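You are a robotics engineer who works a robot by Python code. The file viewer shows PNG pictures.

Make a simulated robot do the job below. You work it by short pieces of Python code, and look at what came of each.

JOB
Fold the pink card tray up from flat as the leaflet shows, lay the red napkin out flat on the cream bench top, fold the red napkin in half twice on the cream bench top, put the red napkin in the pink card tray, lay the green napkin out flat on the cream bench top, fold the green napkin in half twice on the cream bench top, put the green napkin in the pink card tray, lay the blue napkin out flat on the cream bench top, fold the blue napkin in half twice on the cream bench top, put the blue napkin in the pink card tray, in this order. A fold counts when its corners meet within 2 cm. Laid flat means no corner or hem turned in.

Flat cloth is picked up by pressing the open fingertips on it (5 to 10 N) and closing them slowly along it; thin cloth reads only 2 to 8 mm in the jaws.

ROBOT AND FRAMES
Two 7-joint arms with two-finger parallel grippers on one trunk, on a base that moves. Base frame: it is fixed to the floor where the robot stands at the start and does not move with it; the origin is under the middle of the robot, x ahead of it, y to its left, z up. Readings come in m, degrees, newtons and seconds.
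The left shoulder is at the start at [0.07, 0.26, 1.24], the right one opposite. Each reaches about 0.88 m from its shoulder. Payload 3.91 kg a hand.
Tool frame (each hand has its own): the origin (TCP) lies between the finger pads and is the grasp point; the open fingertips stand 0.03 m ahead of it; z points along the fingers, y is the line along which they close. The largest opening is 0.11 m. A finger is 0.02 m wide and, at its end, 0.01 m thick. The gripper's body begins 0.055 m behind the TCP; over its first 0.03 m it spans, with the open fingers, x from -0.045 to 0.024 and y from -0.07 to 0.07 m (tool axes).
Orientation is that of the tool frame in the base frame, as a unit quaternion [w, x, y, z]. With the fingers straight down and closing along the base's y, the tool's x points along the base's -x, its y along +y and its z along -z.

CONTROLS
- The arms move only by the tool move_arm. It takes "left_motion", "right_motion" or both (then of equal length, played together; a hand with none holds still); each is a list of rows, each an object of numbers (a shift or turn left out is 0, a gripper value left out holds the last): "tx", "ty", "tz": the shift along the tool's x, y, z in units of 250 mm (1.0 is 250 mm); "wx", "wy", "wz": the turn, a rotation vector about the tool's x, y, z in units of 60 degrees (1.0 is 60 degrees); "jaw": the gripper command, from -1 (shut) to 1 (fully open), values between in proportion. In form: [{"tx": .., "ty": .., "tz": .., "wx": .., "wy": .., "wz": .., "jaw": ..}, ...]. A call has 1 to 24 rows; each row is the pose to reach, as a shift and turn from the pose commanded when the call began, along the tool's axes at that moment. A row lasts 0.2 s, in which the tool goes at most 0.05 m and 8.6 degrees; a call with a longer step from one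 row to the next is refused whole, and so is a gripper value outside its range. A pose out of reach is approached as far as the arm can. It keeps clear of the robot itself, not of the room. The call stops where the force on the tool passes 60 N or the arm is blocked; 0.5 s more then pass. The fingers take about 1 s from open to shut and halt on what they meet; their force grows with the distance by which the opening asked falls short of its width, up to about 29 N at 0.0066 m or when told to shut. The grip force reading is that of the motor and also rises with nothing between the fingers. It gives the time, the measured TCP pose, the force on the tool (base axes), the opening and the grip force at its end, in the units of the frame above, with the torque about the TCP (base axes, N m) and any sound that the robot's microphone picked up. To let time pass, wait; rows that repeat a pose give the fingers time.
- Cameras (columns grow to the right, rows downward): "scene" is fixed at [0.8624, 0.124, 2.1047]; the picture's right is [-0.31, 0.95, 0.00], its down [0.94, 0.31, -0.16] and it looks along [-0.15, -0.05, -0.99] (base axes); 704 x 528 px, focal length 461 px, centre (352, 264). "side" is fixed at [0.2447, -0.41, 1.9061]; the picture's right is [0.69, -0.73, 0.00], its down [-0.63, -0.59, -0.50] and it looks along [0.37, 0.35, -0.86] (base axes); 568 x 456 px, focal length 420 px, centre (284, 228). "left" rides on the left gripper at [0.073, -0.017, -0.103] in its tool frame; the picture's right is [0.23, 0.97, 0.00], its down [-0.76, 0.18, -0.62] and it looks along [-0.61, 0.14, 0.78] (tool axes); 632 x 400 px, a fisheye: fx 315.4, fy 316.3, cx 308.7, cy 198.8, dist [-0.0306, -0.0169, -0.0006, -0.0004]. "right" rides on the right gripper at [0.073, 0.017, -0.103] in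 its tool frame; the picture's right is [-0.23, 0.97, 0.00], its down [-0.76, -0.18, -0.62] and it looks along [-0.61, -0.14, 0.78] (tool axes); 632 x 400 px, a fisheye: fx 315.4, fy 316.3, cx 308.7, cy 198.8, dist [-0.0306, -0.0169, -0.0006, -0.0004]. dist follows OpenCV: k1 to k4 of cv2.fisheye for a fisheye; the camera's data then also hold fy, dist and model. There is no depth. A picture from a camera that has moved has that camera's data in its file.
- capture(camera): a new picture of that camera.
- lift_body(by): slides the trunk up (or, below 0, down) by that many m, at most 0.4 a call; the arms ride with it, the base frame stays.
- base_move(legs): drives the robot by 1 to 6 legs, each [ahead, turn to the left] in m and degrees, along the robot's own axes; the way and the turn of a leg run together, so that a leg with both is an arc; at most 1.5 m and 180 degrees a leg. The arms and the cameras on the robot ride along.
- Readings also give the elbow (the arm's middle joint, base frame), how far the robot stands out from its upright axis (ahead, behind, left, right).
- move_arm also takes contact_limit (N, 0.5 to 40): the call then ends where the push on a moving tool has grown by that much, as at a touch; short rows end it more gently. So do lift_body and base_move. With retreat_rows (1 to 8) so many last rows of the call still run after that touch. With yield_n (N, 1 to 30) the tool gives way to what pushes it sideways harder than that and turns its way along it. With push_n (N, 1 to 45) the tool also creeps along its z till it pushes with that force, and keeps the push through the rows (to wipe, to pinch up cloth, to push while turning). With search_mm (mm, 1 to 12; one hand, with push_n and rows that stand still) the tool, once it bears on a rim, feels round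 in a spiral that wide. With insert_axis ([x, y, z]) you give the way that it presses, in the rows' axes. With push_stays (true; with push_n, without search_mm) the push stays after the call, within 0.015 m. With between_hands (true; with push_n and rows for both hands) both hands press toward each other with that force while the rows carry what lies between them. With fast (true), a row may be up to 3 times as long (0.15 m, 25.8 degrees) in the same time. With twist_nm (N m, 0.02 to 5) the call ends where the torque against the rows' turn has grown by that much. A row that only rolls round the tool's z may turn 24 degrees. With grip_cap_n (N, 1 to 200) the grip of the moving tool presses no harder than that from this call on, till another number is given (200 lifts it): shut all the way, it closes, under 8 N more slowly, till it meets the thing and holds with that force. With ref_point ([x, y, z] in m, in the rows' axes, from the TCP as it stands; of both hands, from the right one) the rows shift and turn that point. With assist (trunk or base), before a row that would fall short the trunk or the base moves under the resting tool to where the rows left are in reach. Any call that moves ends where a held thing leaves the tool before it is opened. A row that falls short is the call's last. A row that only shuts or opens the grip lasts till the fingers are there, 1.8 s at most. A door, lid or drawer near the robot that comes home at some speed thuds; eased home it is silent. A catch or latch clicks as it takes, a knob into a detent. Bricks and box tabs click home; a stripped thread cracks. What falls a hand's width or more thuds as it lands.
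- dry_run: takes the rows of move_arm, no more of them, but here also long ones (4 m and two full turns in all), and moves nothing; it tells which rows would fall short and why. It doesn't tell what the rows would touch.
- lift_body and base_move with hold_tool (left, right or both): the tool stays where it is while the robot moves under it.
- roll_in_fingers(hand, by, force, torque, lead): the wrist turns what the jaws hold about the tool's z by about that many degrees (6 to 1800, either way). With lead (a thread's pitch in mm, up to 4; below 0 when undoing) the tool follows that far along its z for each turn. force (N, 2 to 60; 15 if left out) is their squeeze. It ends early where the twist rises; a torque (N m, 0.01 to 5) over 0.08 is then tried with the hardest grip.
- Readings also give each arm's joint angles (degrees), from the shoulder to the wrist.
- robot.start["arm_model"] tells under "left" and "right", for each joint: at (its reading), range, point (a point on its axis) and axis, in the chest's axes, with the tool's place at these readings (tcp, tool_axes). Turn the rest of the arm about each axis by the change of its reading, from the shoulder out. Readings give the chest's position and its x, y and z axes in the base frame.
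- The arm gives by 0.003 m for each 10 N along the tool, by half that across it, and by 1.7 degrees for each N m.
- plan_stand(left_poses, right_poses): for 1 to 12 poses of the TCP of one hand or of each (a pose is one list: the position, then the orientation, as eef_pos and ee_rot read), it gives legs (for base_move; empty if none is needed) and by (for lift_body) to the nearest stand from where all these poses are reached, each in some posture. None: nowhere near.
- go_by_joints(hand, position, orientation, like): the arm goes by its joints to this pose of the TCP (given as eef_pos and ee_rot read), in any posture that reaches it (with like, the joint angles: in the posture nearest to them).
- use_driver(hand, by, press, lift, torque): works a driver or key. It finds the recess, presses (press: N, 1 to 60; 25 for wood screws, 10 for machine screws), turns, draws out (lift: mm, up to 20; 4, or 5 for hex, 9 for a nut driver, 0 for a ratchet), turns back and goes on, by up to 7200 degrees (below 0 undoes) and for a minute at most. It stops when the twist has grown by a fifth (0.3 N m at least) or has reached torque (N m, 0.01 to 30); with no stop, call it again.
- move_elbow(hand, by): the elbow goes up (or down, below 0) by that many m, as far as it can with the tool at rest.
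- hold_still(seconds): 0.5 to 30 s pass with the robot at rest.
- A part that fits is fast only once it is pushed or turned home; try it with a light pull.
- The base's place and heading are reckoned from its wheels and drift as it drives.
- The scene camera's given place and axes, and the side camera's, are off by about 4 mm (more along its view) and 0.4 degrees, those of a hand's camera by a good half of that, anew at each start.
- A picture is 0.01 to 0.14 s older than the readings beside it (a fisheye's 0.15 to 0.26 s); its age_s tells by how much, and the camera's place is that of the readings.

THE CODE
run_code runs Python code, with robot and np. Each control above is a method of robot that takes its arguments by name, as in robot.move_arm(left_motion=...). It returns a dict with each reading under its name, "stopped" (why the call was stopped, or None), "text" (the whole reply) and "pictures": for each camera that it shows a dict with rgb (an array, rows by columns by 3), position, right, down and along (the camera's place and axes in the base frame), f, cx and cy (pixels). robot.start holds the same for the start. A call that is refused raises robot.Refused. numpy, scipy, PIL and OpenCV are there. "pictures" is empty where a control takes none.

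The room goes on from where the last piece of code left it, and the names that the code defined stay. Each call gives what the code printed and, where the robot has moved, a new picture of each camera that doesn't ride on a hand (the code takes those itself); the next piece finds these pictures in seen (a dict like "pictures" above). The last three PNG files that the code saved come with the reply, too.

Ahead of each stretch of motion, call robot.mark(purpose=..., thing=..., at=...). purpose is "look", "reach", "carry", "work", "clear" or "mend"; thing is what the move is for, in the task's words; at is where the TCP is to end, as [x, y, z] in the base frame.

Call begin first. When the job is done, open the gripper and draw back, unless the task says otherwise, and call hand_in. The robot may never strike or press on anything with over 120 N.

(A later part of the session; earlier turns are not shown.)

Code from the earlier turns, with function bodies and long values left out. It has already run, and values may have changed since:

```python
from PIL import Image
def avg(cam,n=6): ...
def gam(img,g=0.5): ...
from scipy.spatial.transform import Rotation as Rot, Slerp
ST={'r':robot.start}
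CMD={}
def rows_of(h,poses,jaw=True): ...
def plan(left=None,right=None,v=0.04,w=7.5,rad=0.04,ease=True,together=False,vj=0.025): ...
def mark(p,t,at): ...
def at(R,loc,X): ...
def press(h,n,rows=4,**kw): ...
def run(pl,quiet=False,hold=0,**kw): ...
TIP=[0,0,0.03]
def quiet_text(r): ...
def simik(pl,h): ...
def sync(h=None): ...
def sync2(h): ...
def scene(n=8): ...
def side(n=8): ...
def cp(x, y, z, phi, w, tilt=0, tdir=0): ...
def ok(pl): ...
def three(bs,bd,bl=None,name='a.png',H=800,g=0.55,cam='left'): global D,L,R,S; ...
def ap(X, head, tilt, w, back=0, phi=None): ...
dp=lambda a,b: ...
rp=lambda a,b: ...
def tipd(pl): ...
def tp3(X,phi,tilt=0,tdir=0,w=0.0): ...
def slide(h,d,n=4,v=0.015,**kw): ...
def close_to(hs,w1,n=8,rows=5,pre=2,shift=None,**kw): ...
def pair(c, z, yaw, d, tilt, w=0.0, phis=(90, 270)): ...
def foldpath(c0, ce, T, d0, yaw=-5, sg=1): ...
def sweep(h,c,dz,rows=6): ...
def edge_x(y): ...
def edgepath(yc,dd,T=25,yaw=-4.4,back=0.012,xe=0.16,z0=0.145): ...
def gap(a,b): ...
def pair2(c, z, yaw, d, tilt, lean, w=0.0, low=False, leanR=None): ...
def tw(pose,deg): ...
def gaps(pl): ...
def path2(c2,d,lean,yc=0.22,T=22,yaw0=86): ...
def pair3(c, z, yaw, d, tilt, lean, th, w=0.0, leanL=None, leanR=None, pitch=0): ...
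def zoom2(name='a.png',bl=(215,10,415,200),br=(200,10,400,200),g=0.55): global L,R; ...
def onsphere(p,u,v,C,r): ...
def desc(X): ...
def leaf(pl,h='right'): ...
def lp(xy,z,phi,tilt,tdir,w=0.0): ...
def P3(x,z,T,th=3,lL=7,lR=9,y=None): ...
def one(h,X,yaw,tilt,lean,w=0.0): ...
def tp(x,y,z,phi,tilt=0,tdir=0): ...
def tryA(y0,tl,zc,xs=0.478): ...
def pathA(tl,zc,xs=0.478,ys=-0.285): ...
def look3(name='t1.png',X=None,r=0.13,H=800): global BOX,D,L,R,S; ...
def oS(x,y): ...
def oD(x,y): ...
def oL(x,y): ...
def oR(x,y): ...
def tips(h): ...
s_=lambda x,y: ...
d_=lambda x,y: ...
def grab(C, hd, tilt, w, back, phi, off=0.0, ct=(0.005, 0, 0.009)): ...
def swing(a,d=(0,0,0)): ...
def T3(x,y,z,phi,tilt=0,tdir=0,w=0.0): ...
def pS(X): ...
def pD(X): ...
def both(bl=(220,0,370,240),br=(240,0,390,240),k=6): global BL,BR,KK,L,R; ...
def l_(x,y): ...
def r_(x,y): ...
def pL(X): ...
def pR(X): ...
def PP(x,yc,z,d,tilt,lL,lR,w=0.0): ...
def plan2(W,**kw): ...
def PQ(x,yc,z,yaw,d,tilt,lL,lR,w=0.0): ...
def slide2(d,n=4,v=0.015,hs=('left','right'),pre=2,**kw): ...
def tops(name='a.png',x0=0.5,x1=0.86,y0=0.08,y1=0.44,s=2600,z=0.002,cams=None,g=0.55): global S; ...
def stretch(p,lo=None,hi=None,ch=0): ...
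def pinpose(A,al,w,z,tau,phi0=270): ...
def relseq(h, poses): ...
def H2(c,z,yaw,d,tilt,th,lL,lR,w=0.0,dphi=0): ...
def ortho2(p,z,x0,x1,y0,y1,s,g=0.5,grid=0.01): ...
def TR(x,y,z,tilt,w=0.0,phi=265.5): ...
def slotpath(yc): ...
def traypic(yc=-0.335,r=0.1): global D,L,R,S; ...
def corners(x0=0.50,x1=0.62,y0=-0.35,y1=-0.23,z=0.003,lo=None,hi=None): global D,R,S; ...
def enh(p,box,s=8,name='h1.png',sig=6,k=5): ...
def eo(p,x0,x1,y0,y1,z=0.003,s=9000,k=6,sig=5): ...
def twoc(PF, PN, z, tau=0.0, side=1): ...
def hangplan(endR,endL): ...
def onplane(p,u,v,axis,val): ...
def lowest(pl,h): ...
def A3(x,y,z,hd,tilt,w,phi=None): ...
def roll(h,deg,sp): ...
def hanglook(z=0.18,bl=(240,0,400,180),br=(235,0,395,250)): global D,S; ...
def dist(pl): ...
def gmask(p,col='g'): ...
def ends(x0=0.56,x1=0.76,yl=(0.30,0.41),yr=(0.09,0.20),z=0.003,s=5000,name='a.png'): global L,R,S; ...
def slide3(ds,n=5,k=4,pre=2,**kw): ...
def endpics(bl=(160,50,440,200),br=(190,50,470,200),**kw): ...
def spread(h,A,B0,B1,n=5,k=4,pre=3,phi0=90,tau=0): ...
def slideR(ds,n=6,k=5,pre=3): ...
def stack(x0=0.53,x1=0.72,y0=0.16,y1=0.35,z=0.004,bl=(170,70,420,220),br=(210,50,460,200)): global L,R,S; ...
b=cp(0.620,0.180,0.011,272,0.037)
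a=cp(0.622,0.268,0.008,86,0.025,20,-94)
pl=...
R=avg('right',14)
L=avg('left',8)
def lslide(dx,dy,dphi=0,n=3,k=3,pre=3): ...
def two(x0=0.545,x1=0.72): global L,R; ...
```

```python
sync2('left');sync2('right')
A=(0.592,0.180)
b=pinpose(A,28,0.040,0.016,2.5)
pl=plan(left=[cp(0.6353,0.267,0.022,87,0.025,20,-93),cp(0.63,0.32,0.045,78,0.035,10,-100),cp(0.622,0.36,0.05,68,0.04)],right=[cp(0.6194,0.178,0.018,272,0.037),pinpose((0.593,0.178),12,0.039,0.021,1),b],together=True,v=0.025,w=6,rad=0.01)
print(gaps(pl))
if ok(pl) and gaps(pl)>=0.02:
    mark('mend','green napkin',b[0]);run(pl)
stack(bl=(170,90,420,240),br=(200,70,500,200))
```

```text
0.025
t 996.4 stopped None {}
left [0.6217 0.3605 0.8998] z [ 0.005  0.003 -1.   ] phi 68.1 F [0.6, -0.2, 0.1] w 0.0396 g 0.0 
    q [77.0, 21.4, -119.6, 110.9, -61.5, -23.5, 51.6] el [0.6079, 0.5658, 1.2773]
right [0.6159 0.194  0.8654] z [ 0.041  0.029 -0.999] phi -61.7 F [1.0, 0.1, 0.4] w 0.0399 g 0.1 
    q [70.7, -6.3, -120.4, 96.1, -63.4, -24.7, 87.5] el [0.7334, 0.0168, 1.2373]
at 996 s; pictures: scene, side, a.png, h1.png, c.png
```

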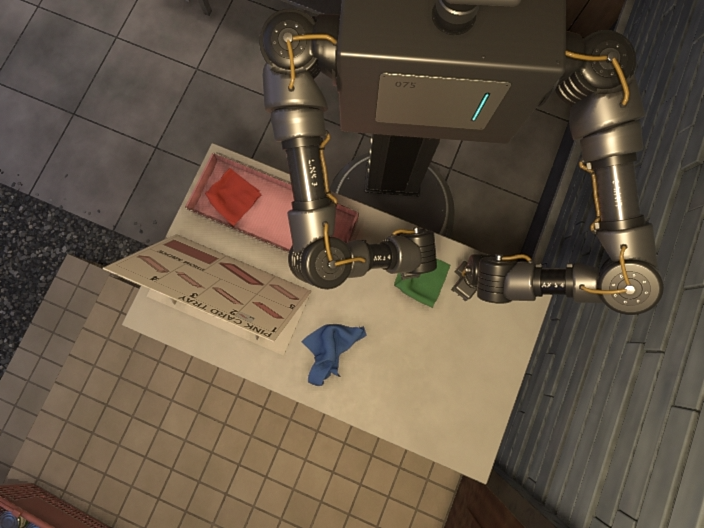

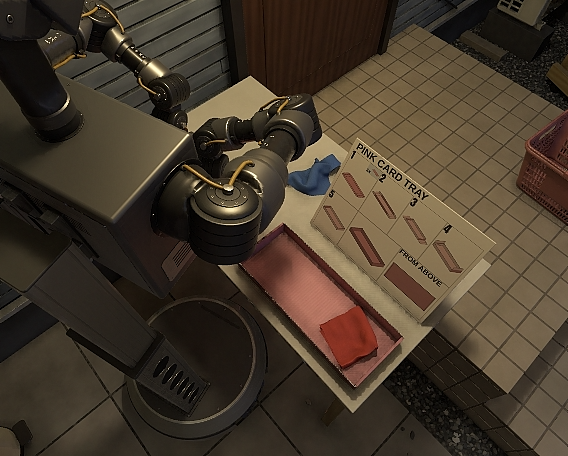

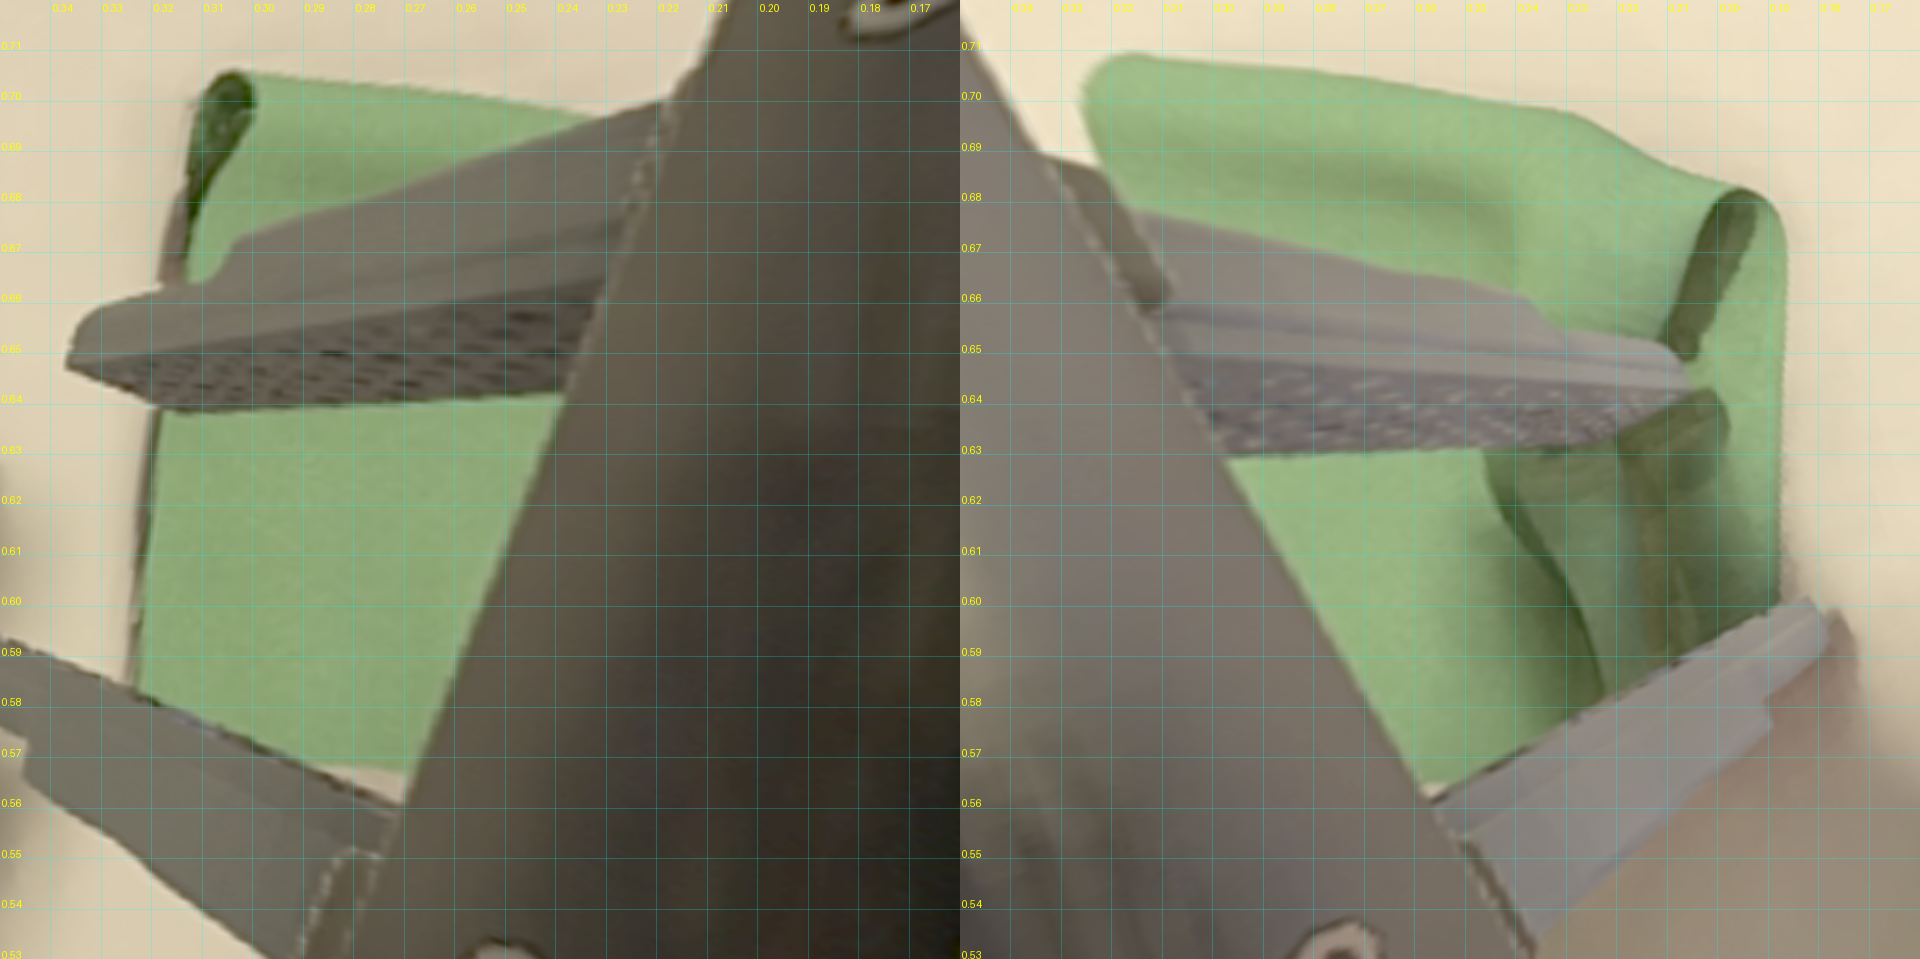

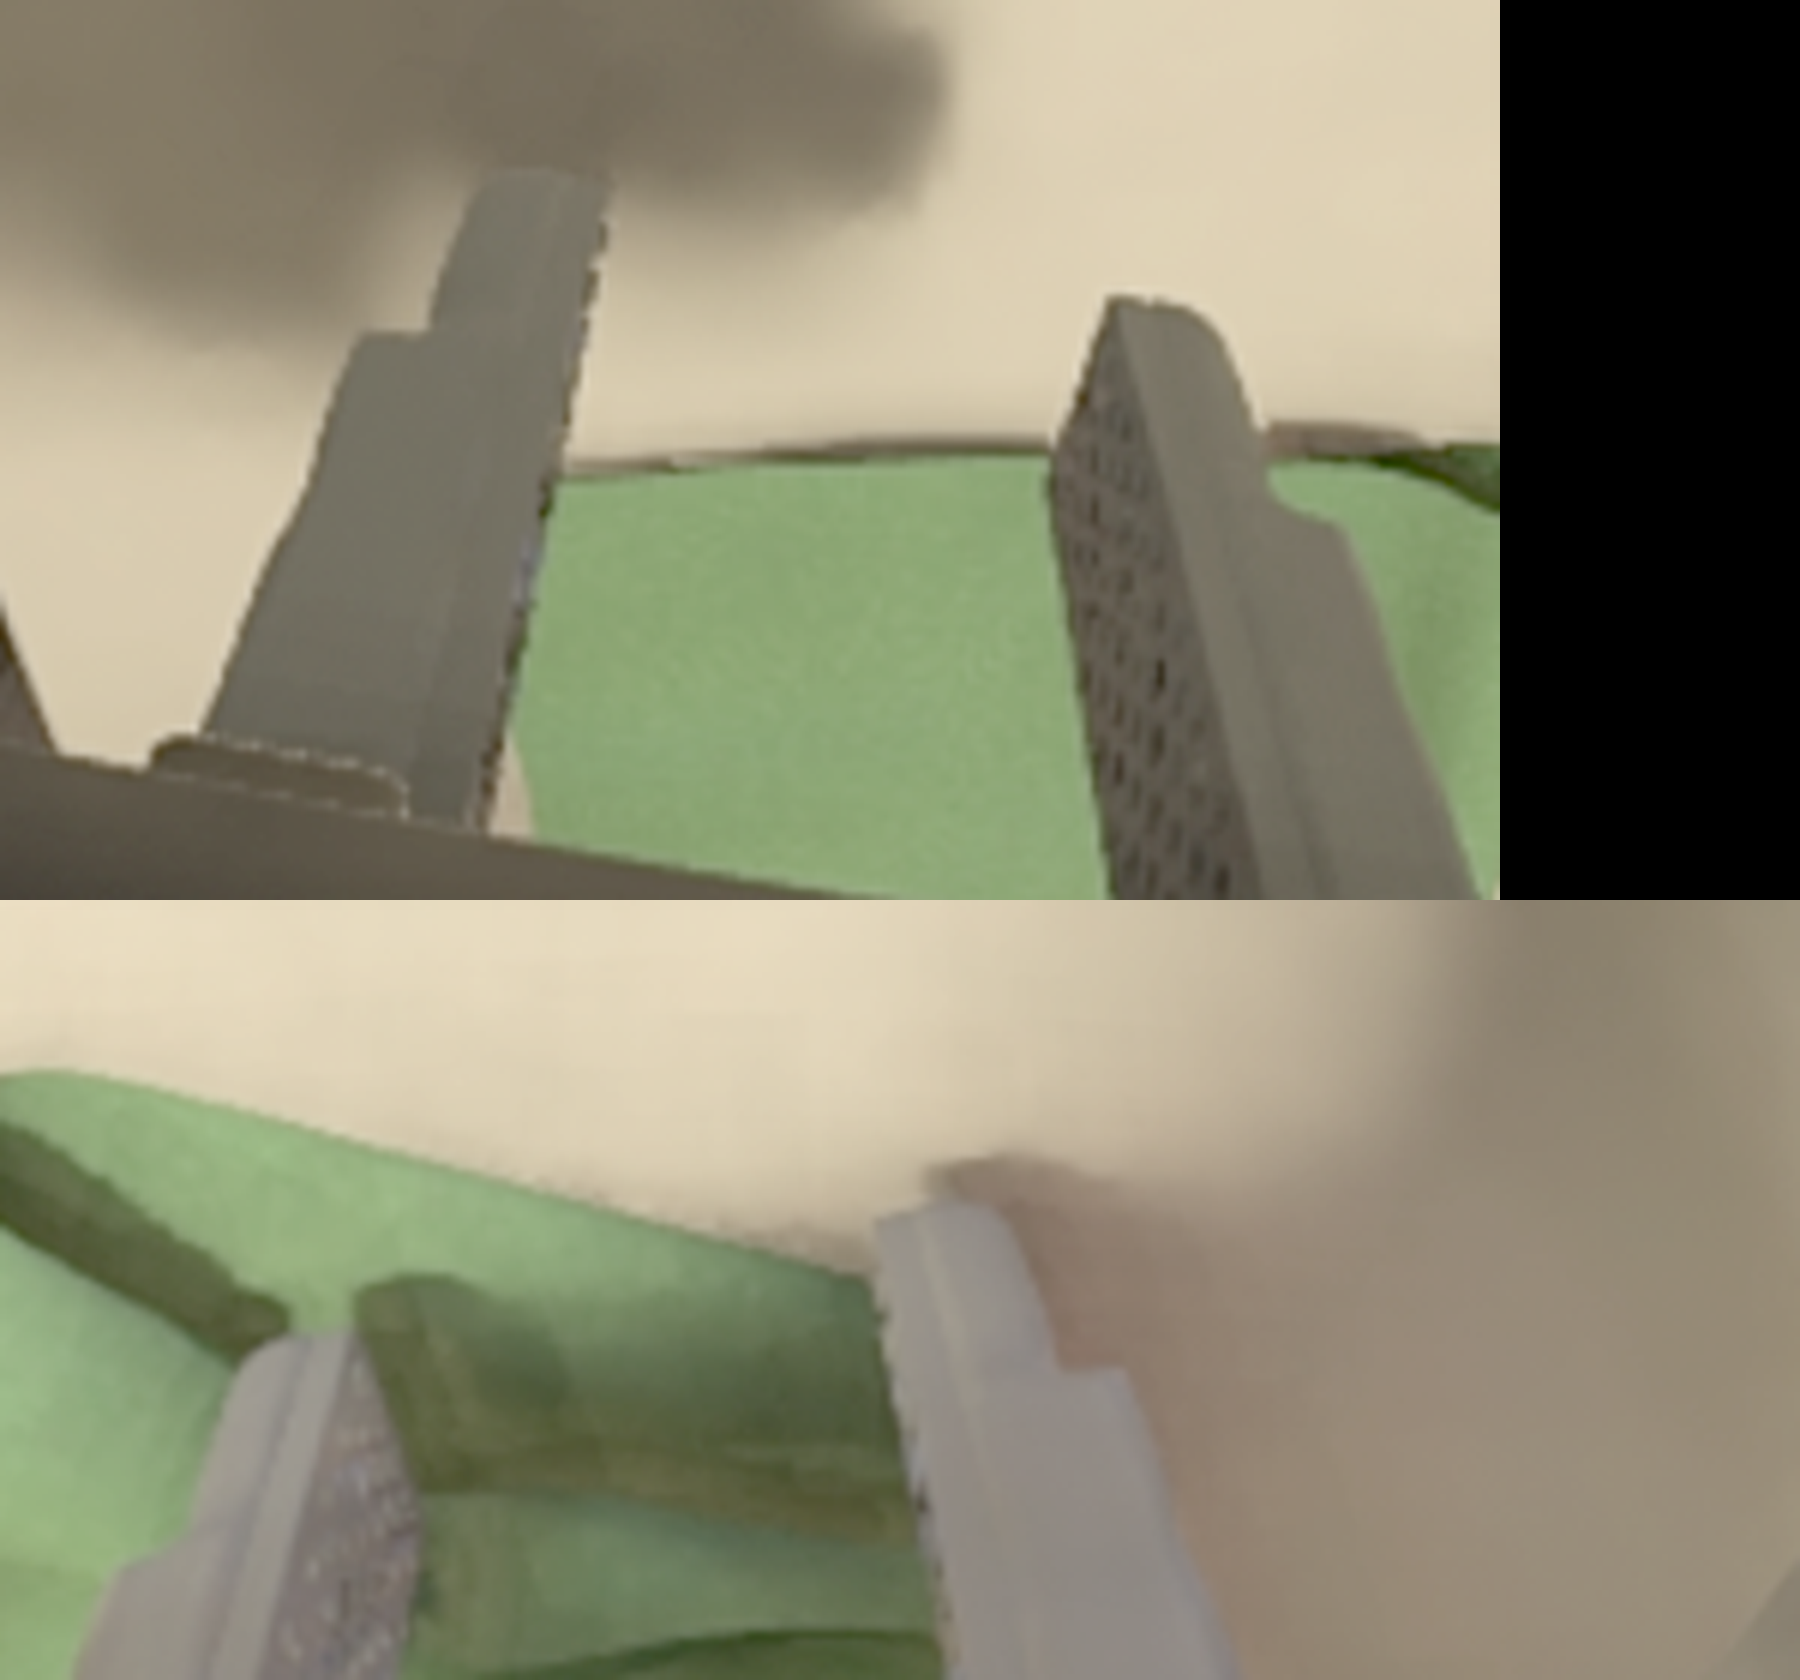

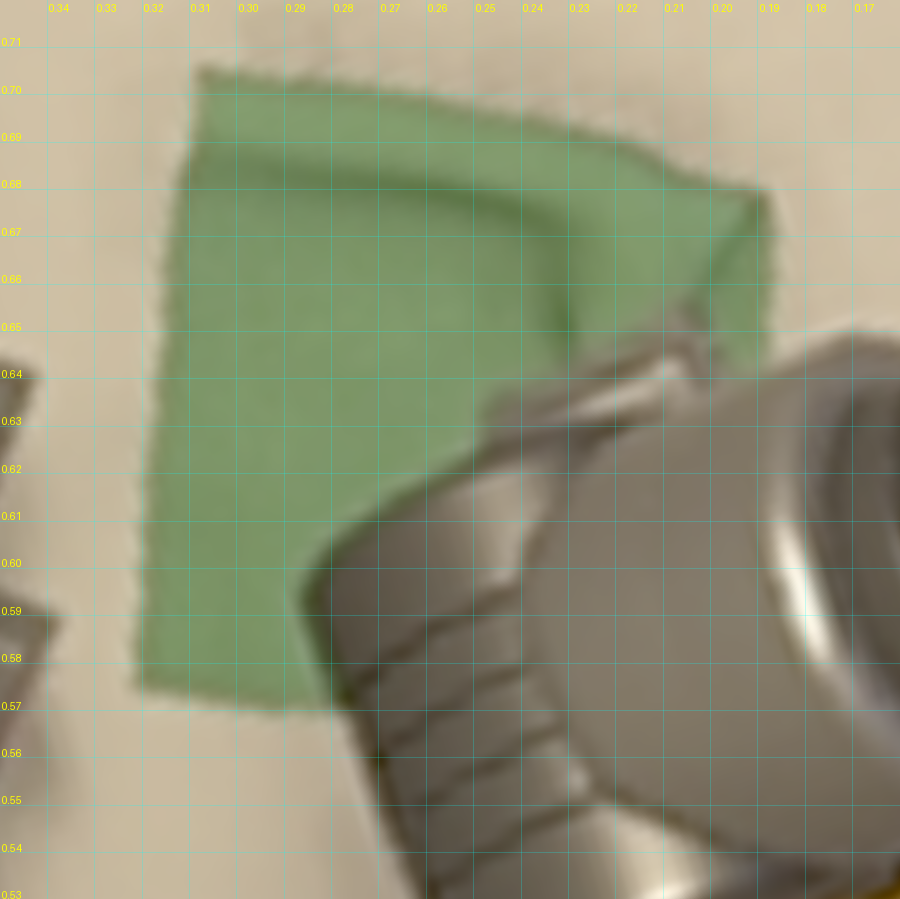

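```python
A=(0.595,0.184)
for tau in (22,18):
    b=pinpose(A,25,0.040,0.003,tau)
    pl=plan(right=[pinpose((0.593,0.182),27,0.040,0.012,tau*0.7),b],v=0.015,w=5,rad=0.004)
    if ok(pl):
        mark('mend','green napkin',b[0]);run(pl);break
stack(bl=(170,90,420,240),br=(180,70,480,220))
```

```text
t 998.0 stopped None {}
left [0.6214 0.3605 0.8998] z [ 0.005  0.003 -1.   ] phi 68.1 F [0.9, -0.2, 1.2] w 0.0396 g 0.0 
    q [77.2, 21.5, -119.5, 111.1, -61.6, -23.4, 51.7] el [0.6079, 0.5658, 1.2773]
right [0.6113 0.1915 0.8598] z [ 0.342  0.169 -0.924] phi -64.5 F [0.3, 0.1, 1.9] w 0.0398 g 0.0 
    q [66.3, -9.7, -125.4, 102.6, -70.3, -51.4, 104.9] el [0.7093, 0.033, 1.2071]
at 998 s; pictures: scene, side, a.png, h1.png, c.png
```

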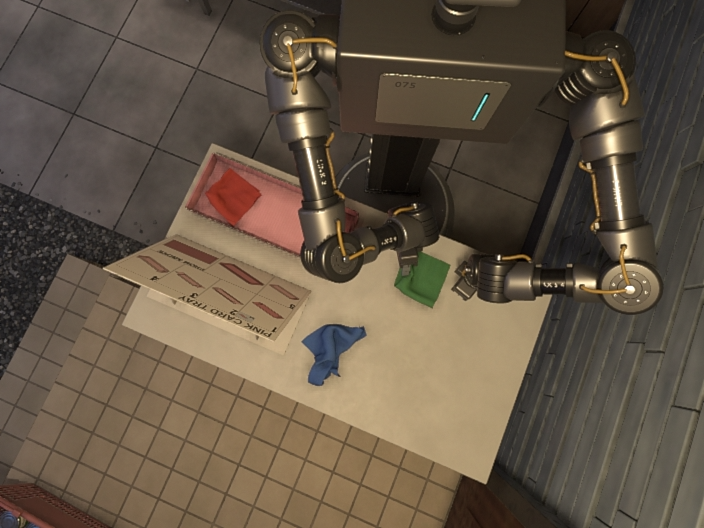

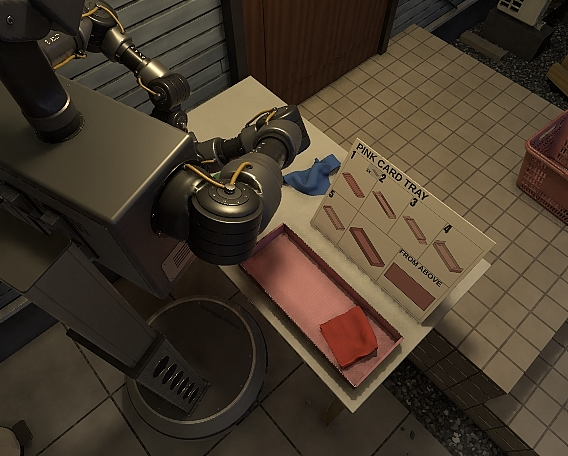

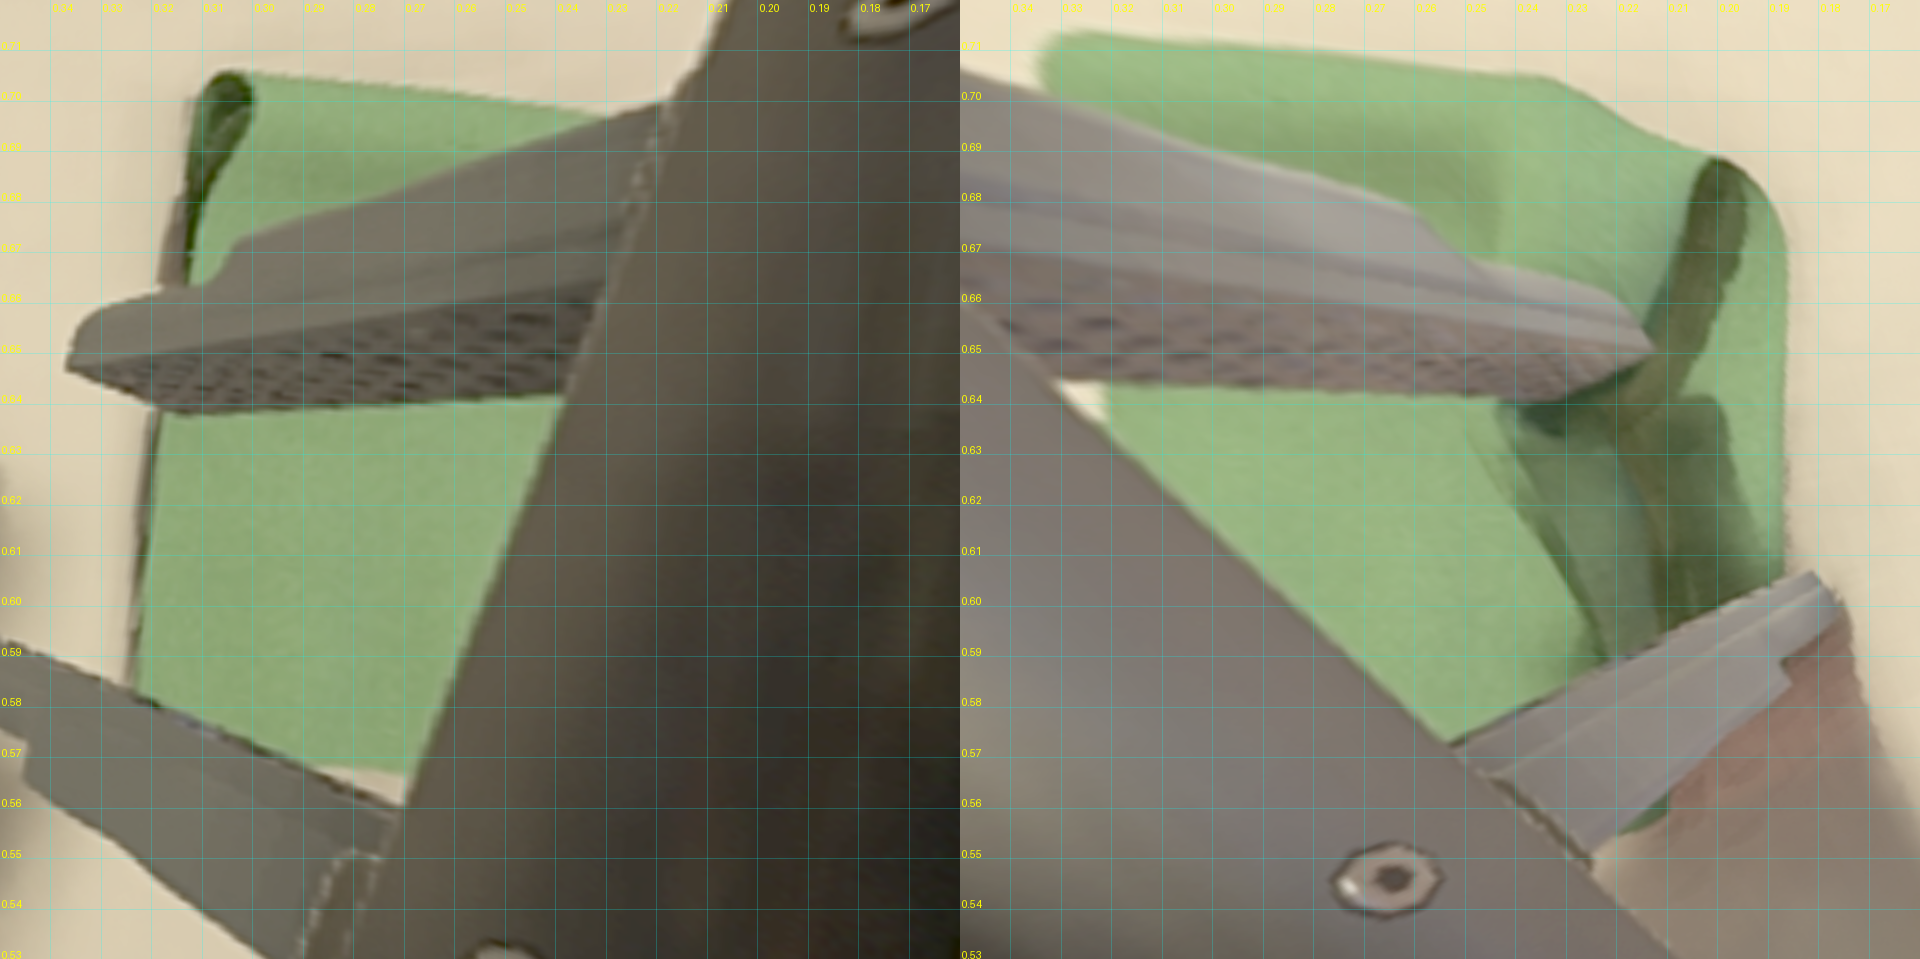

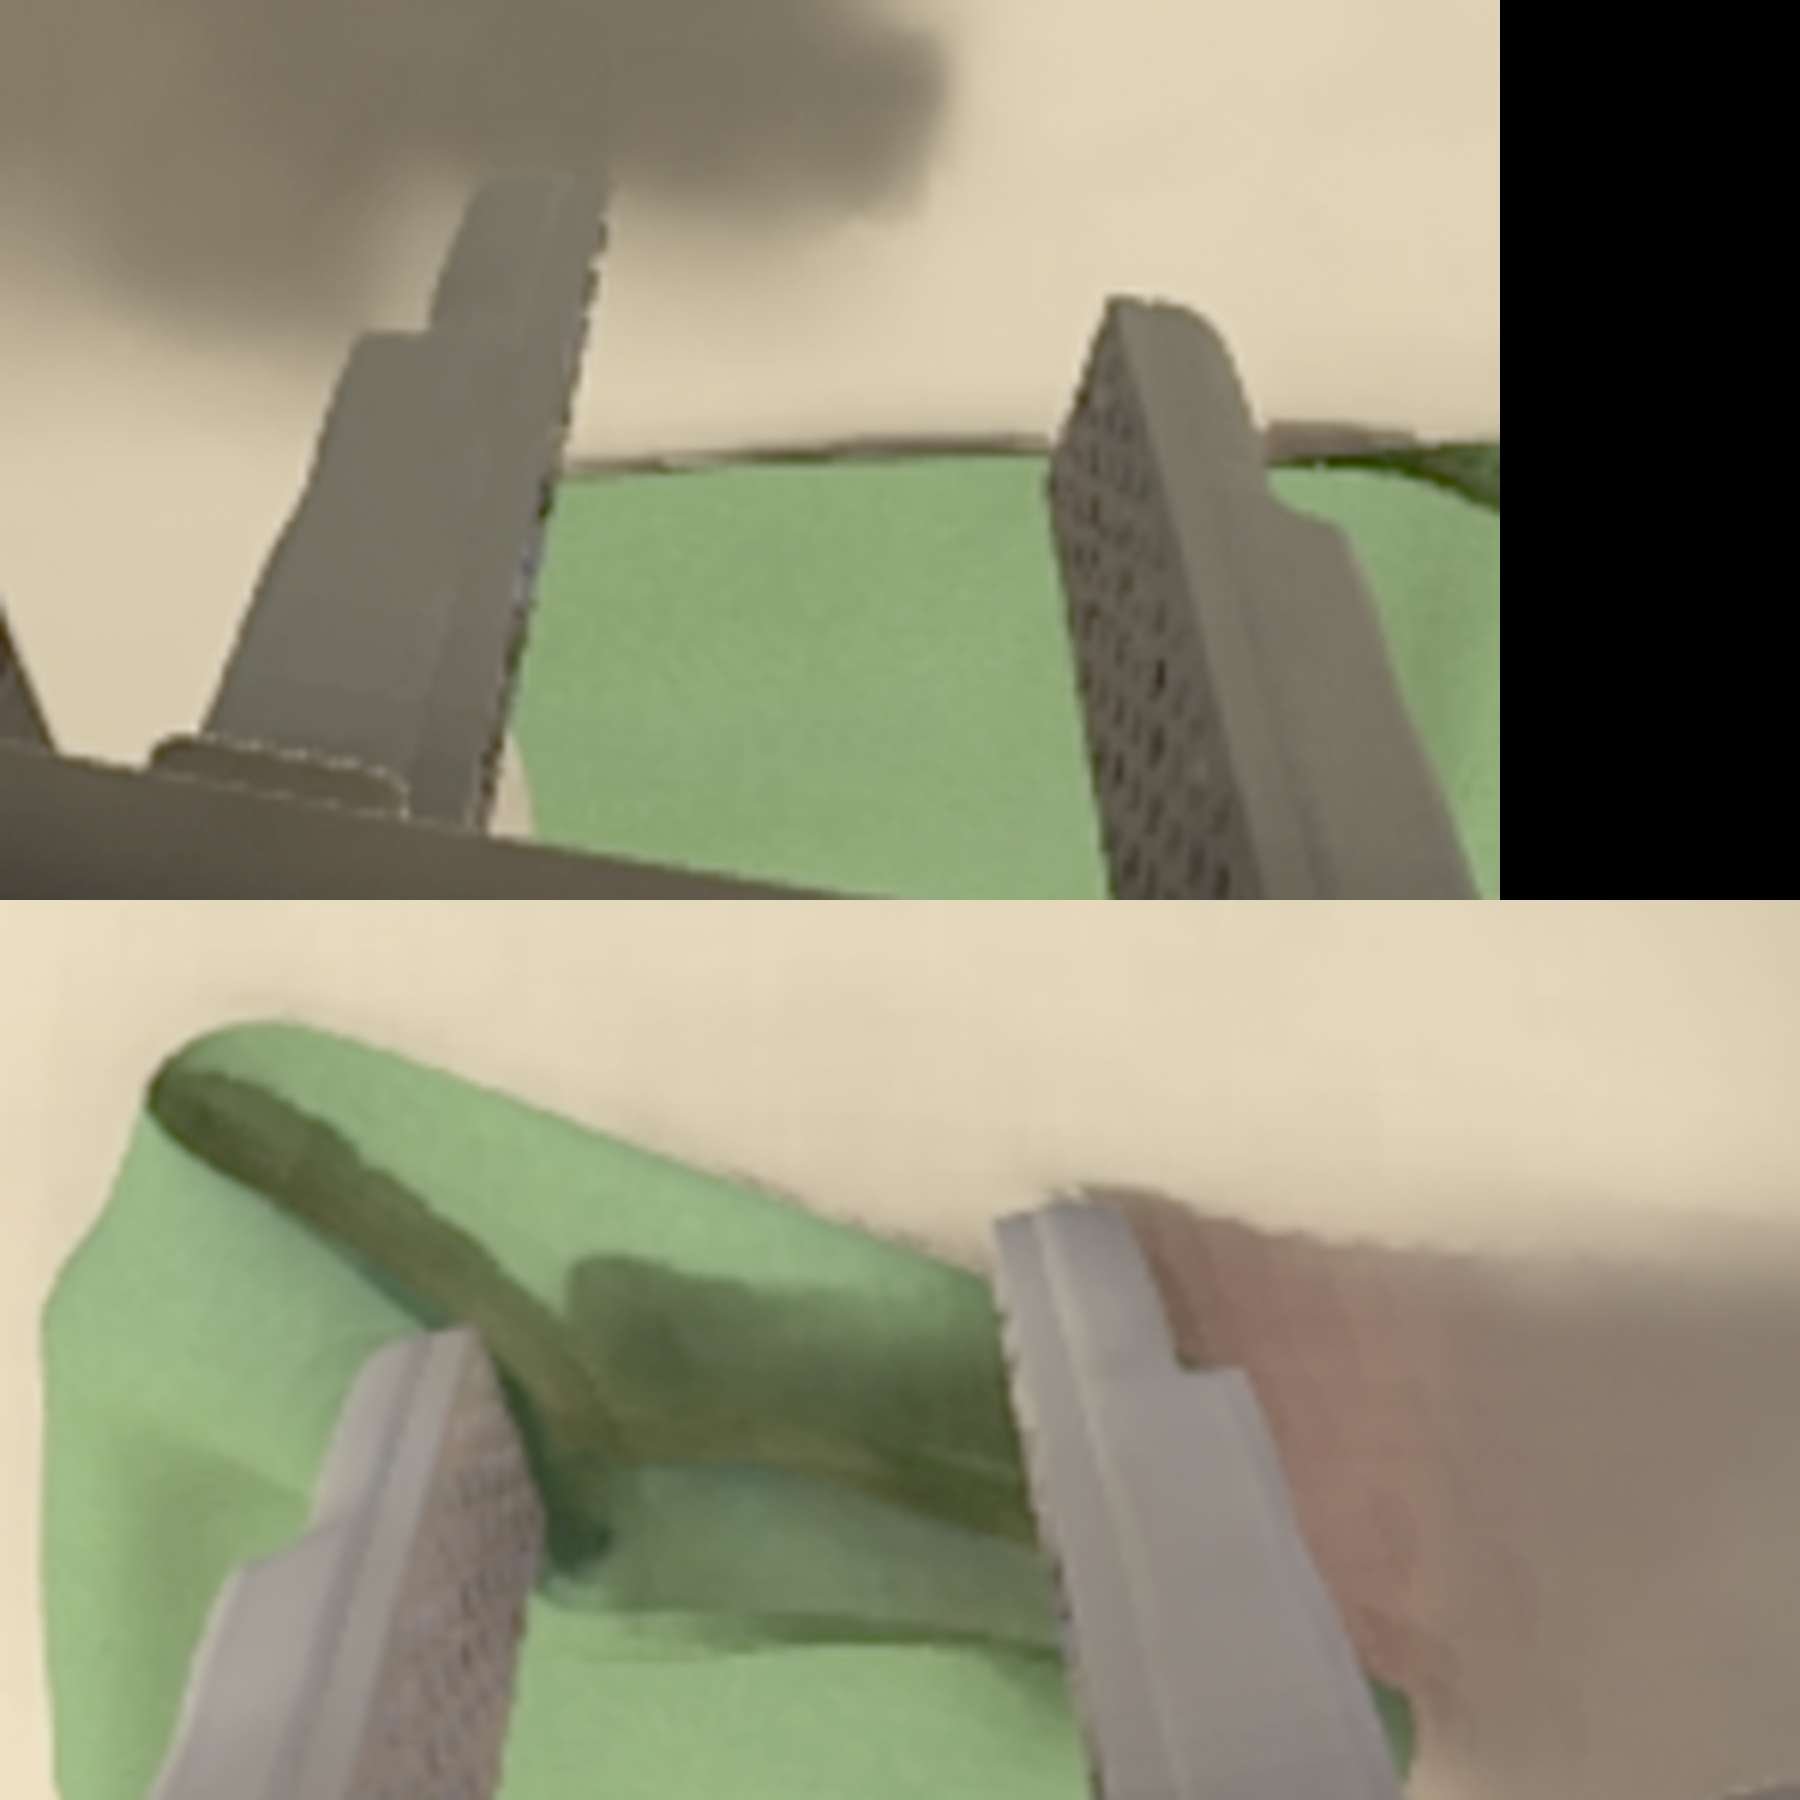

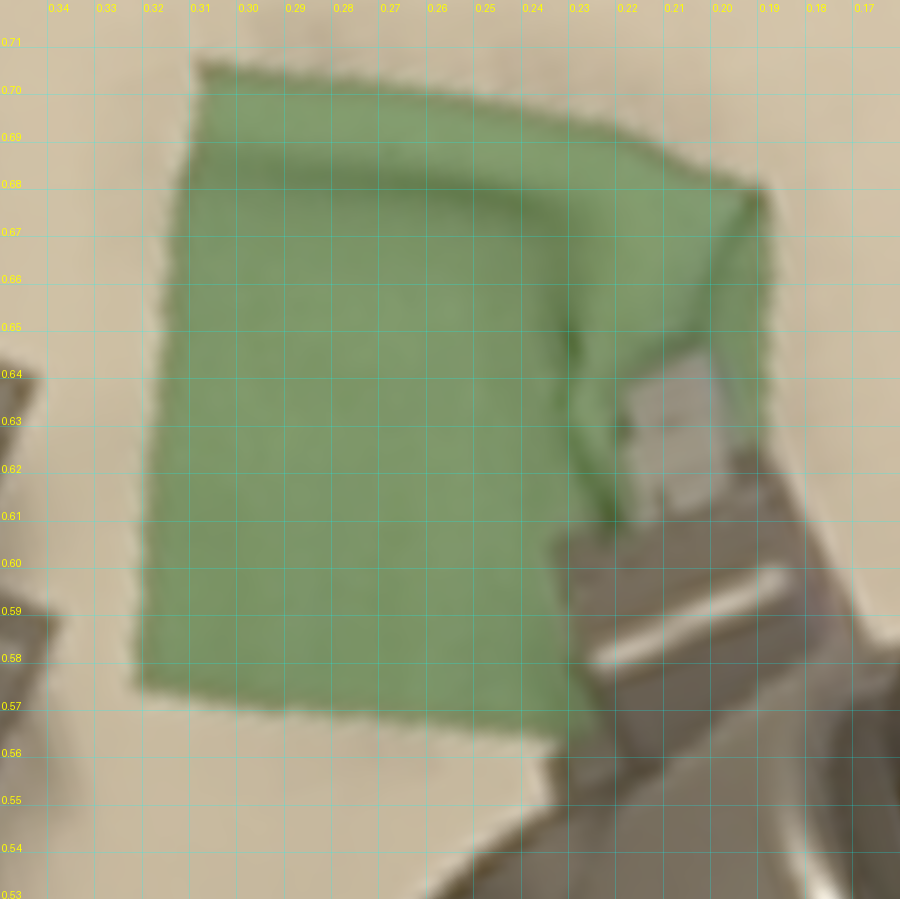

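```python
sync('right')
A=(0.595,0.183)
pl=plan(right=[pinpose(A,16,0.040,0.007,22),pinpose(A,3,0.040,0.007,24),pinpose(A,5,0.042,0.008,31)],v=0.015,w=6,rad=0.002)
if ok(pl):
    mark('mend','green napkin',pl['right'][-1][0]);run(pl)
stack(bl=(170,90,420,240),br=(180,70,480,220))
```

```text
t 999.5 stopped None {}
left [0.6213 0.3608 0.8998] z [ 0.005  0.003 -1.   ] phi 68.1 F [-0.3, 0.6, 0.0] w 0.0396 g 0.2 
    q [77.1, 21.4, -119.6, 110.9, -61.5, -23.4, 51.6] el [0.6079, 0.5658, 1.2773]
right [0.608  0.185  0.8673] z [ 0.478  0.032 -0.878] phi -85.9 F [0.8, 0.7, 0.3] w 0.044 g 0.1 
    q [67.8, -23.0, -134.7, 98.5, -83.6, -44.1, 147.0] el [0.672, 0.1034, 1.2212]
at 1000 s; pictures: scene, side, a.png, h1.png, c.png
```

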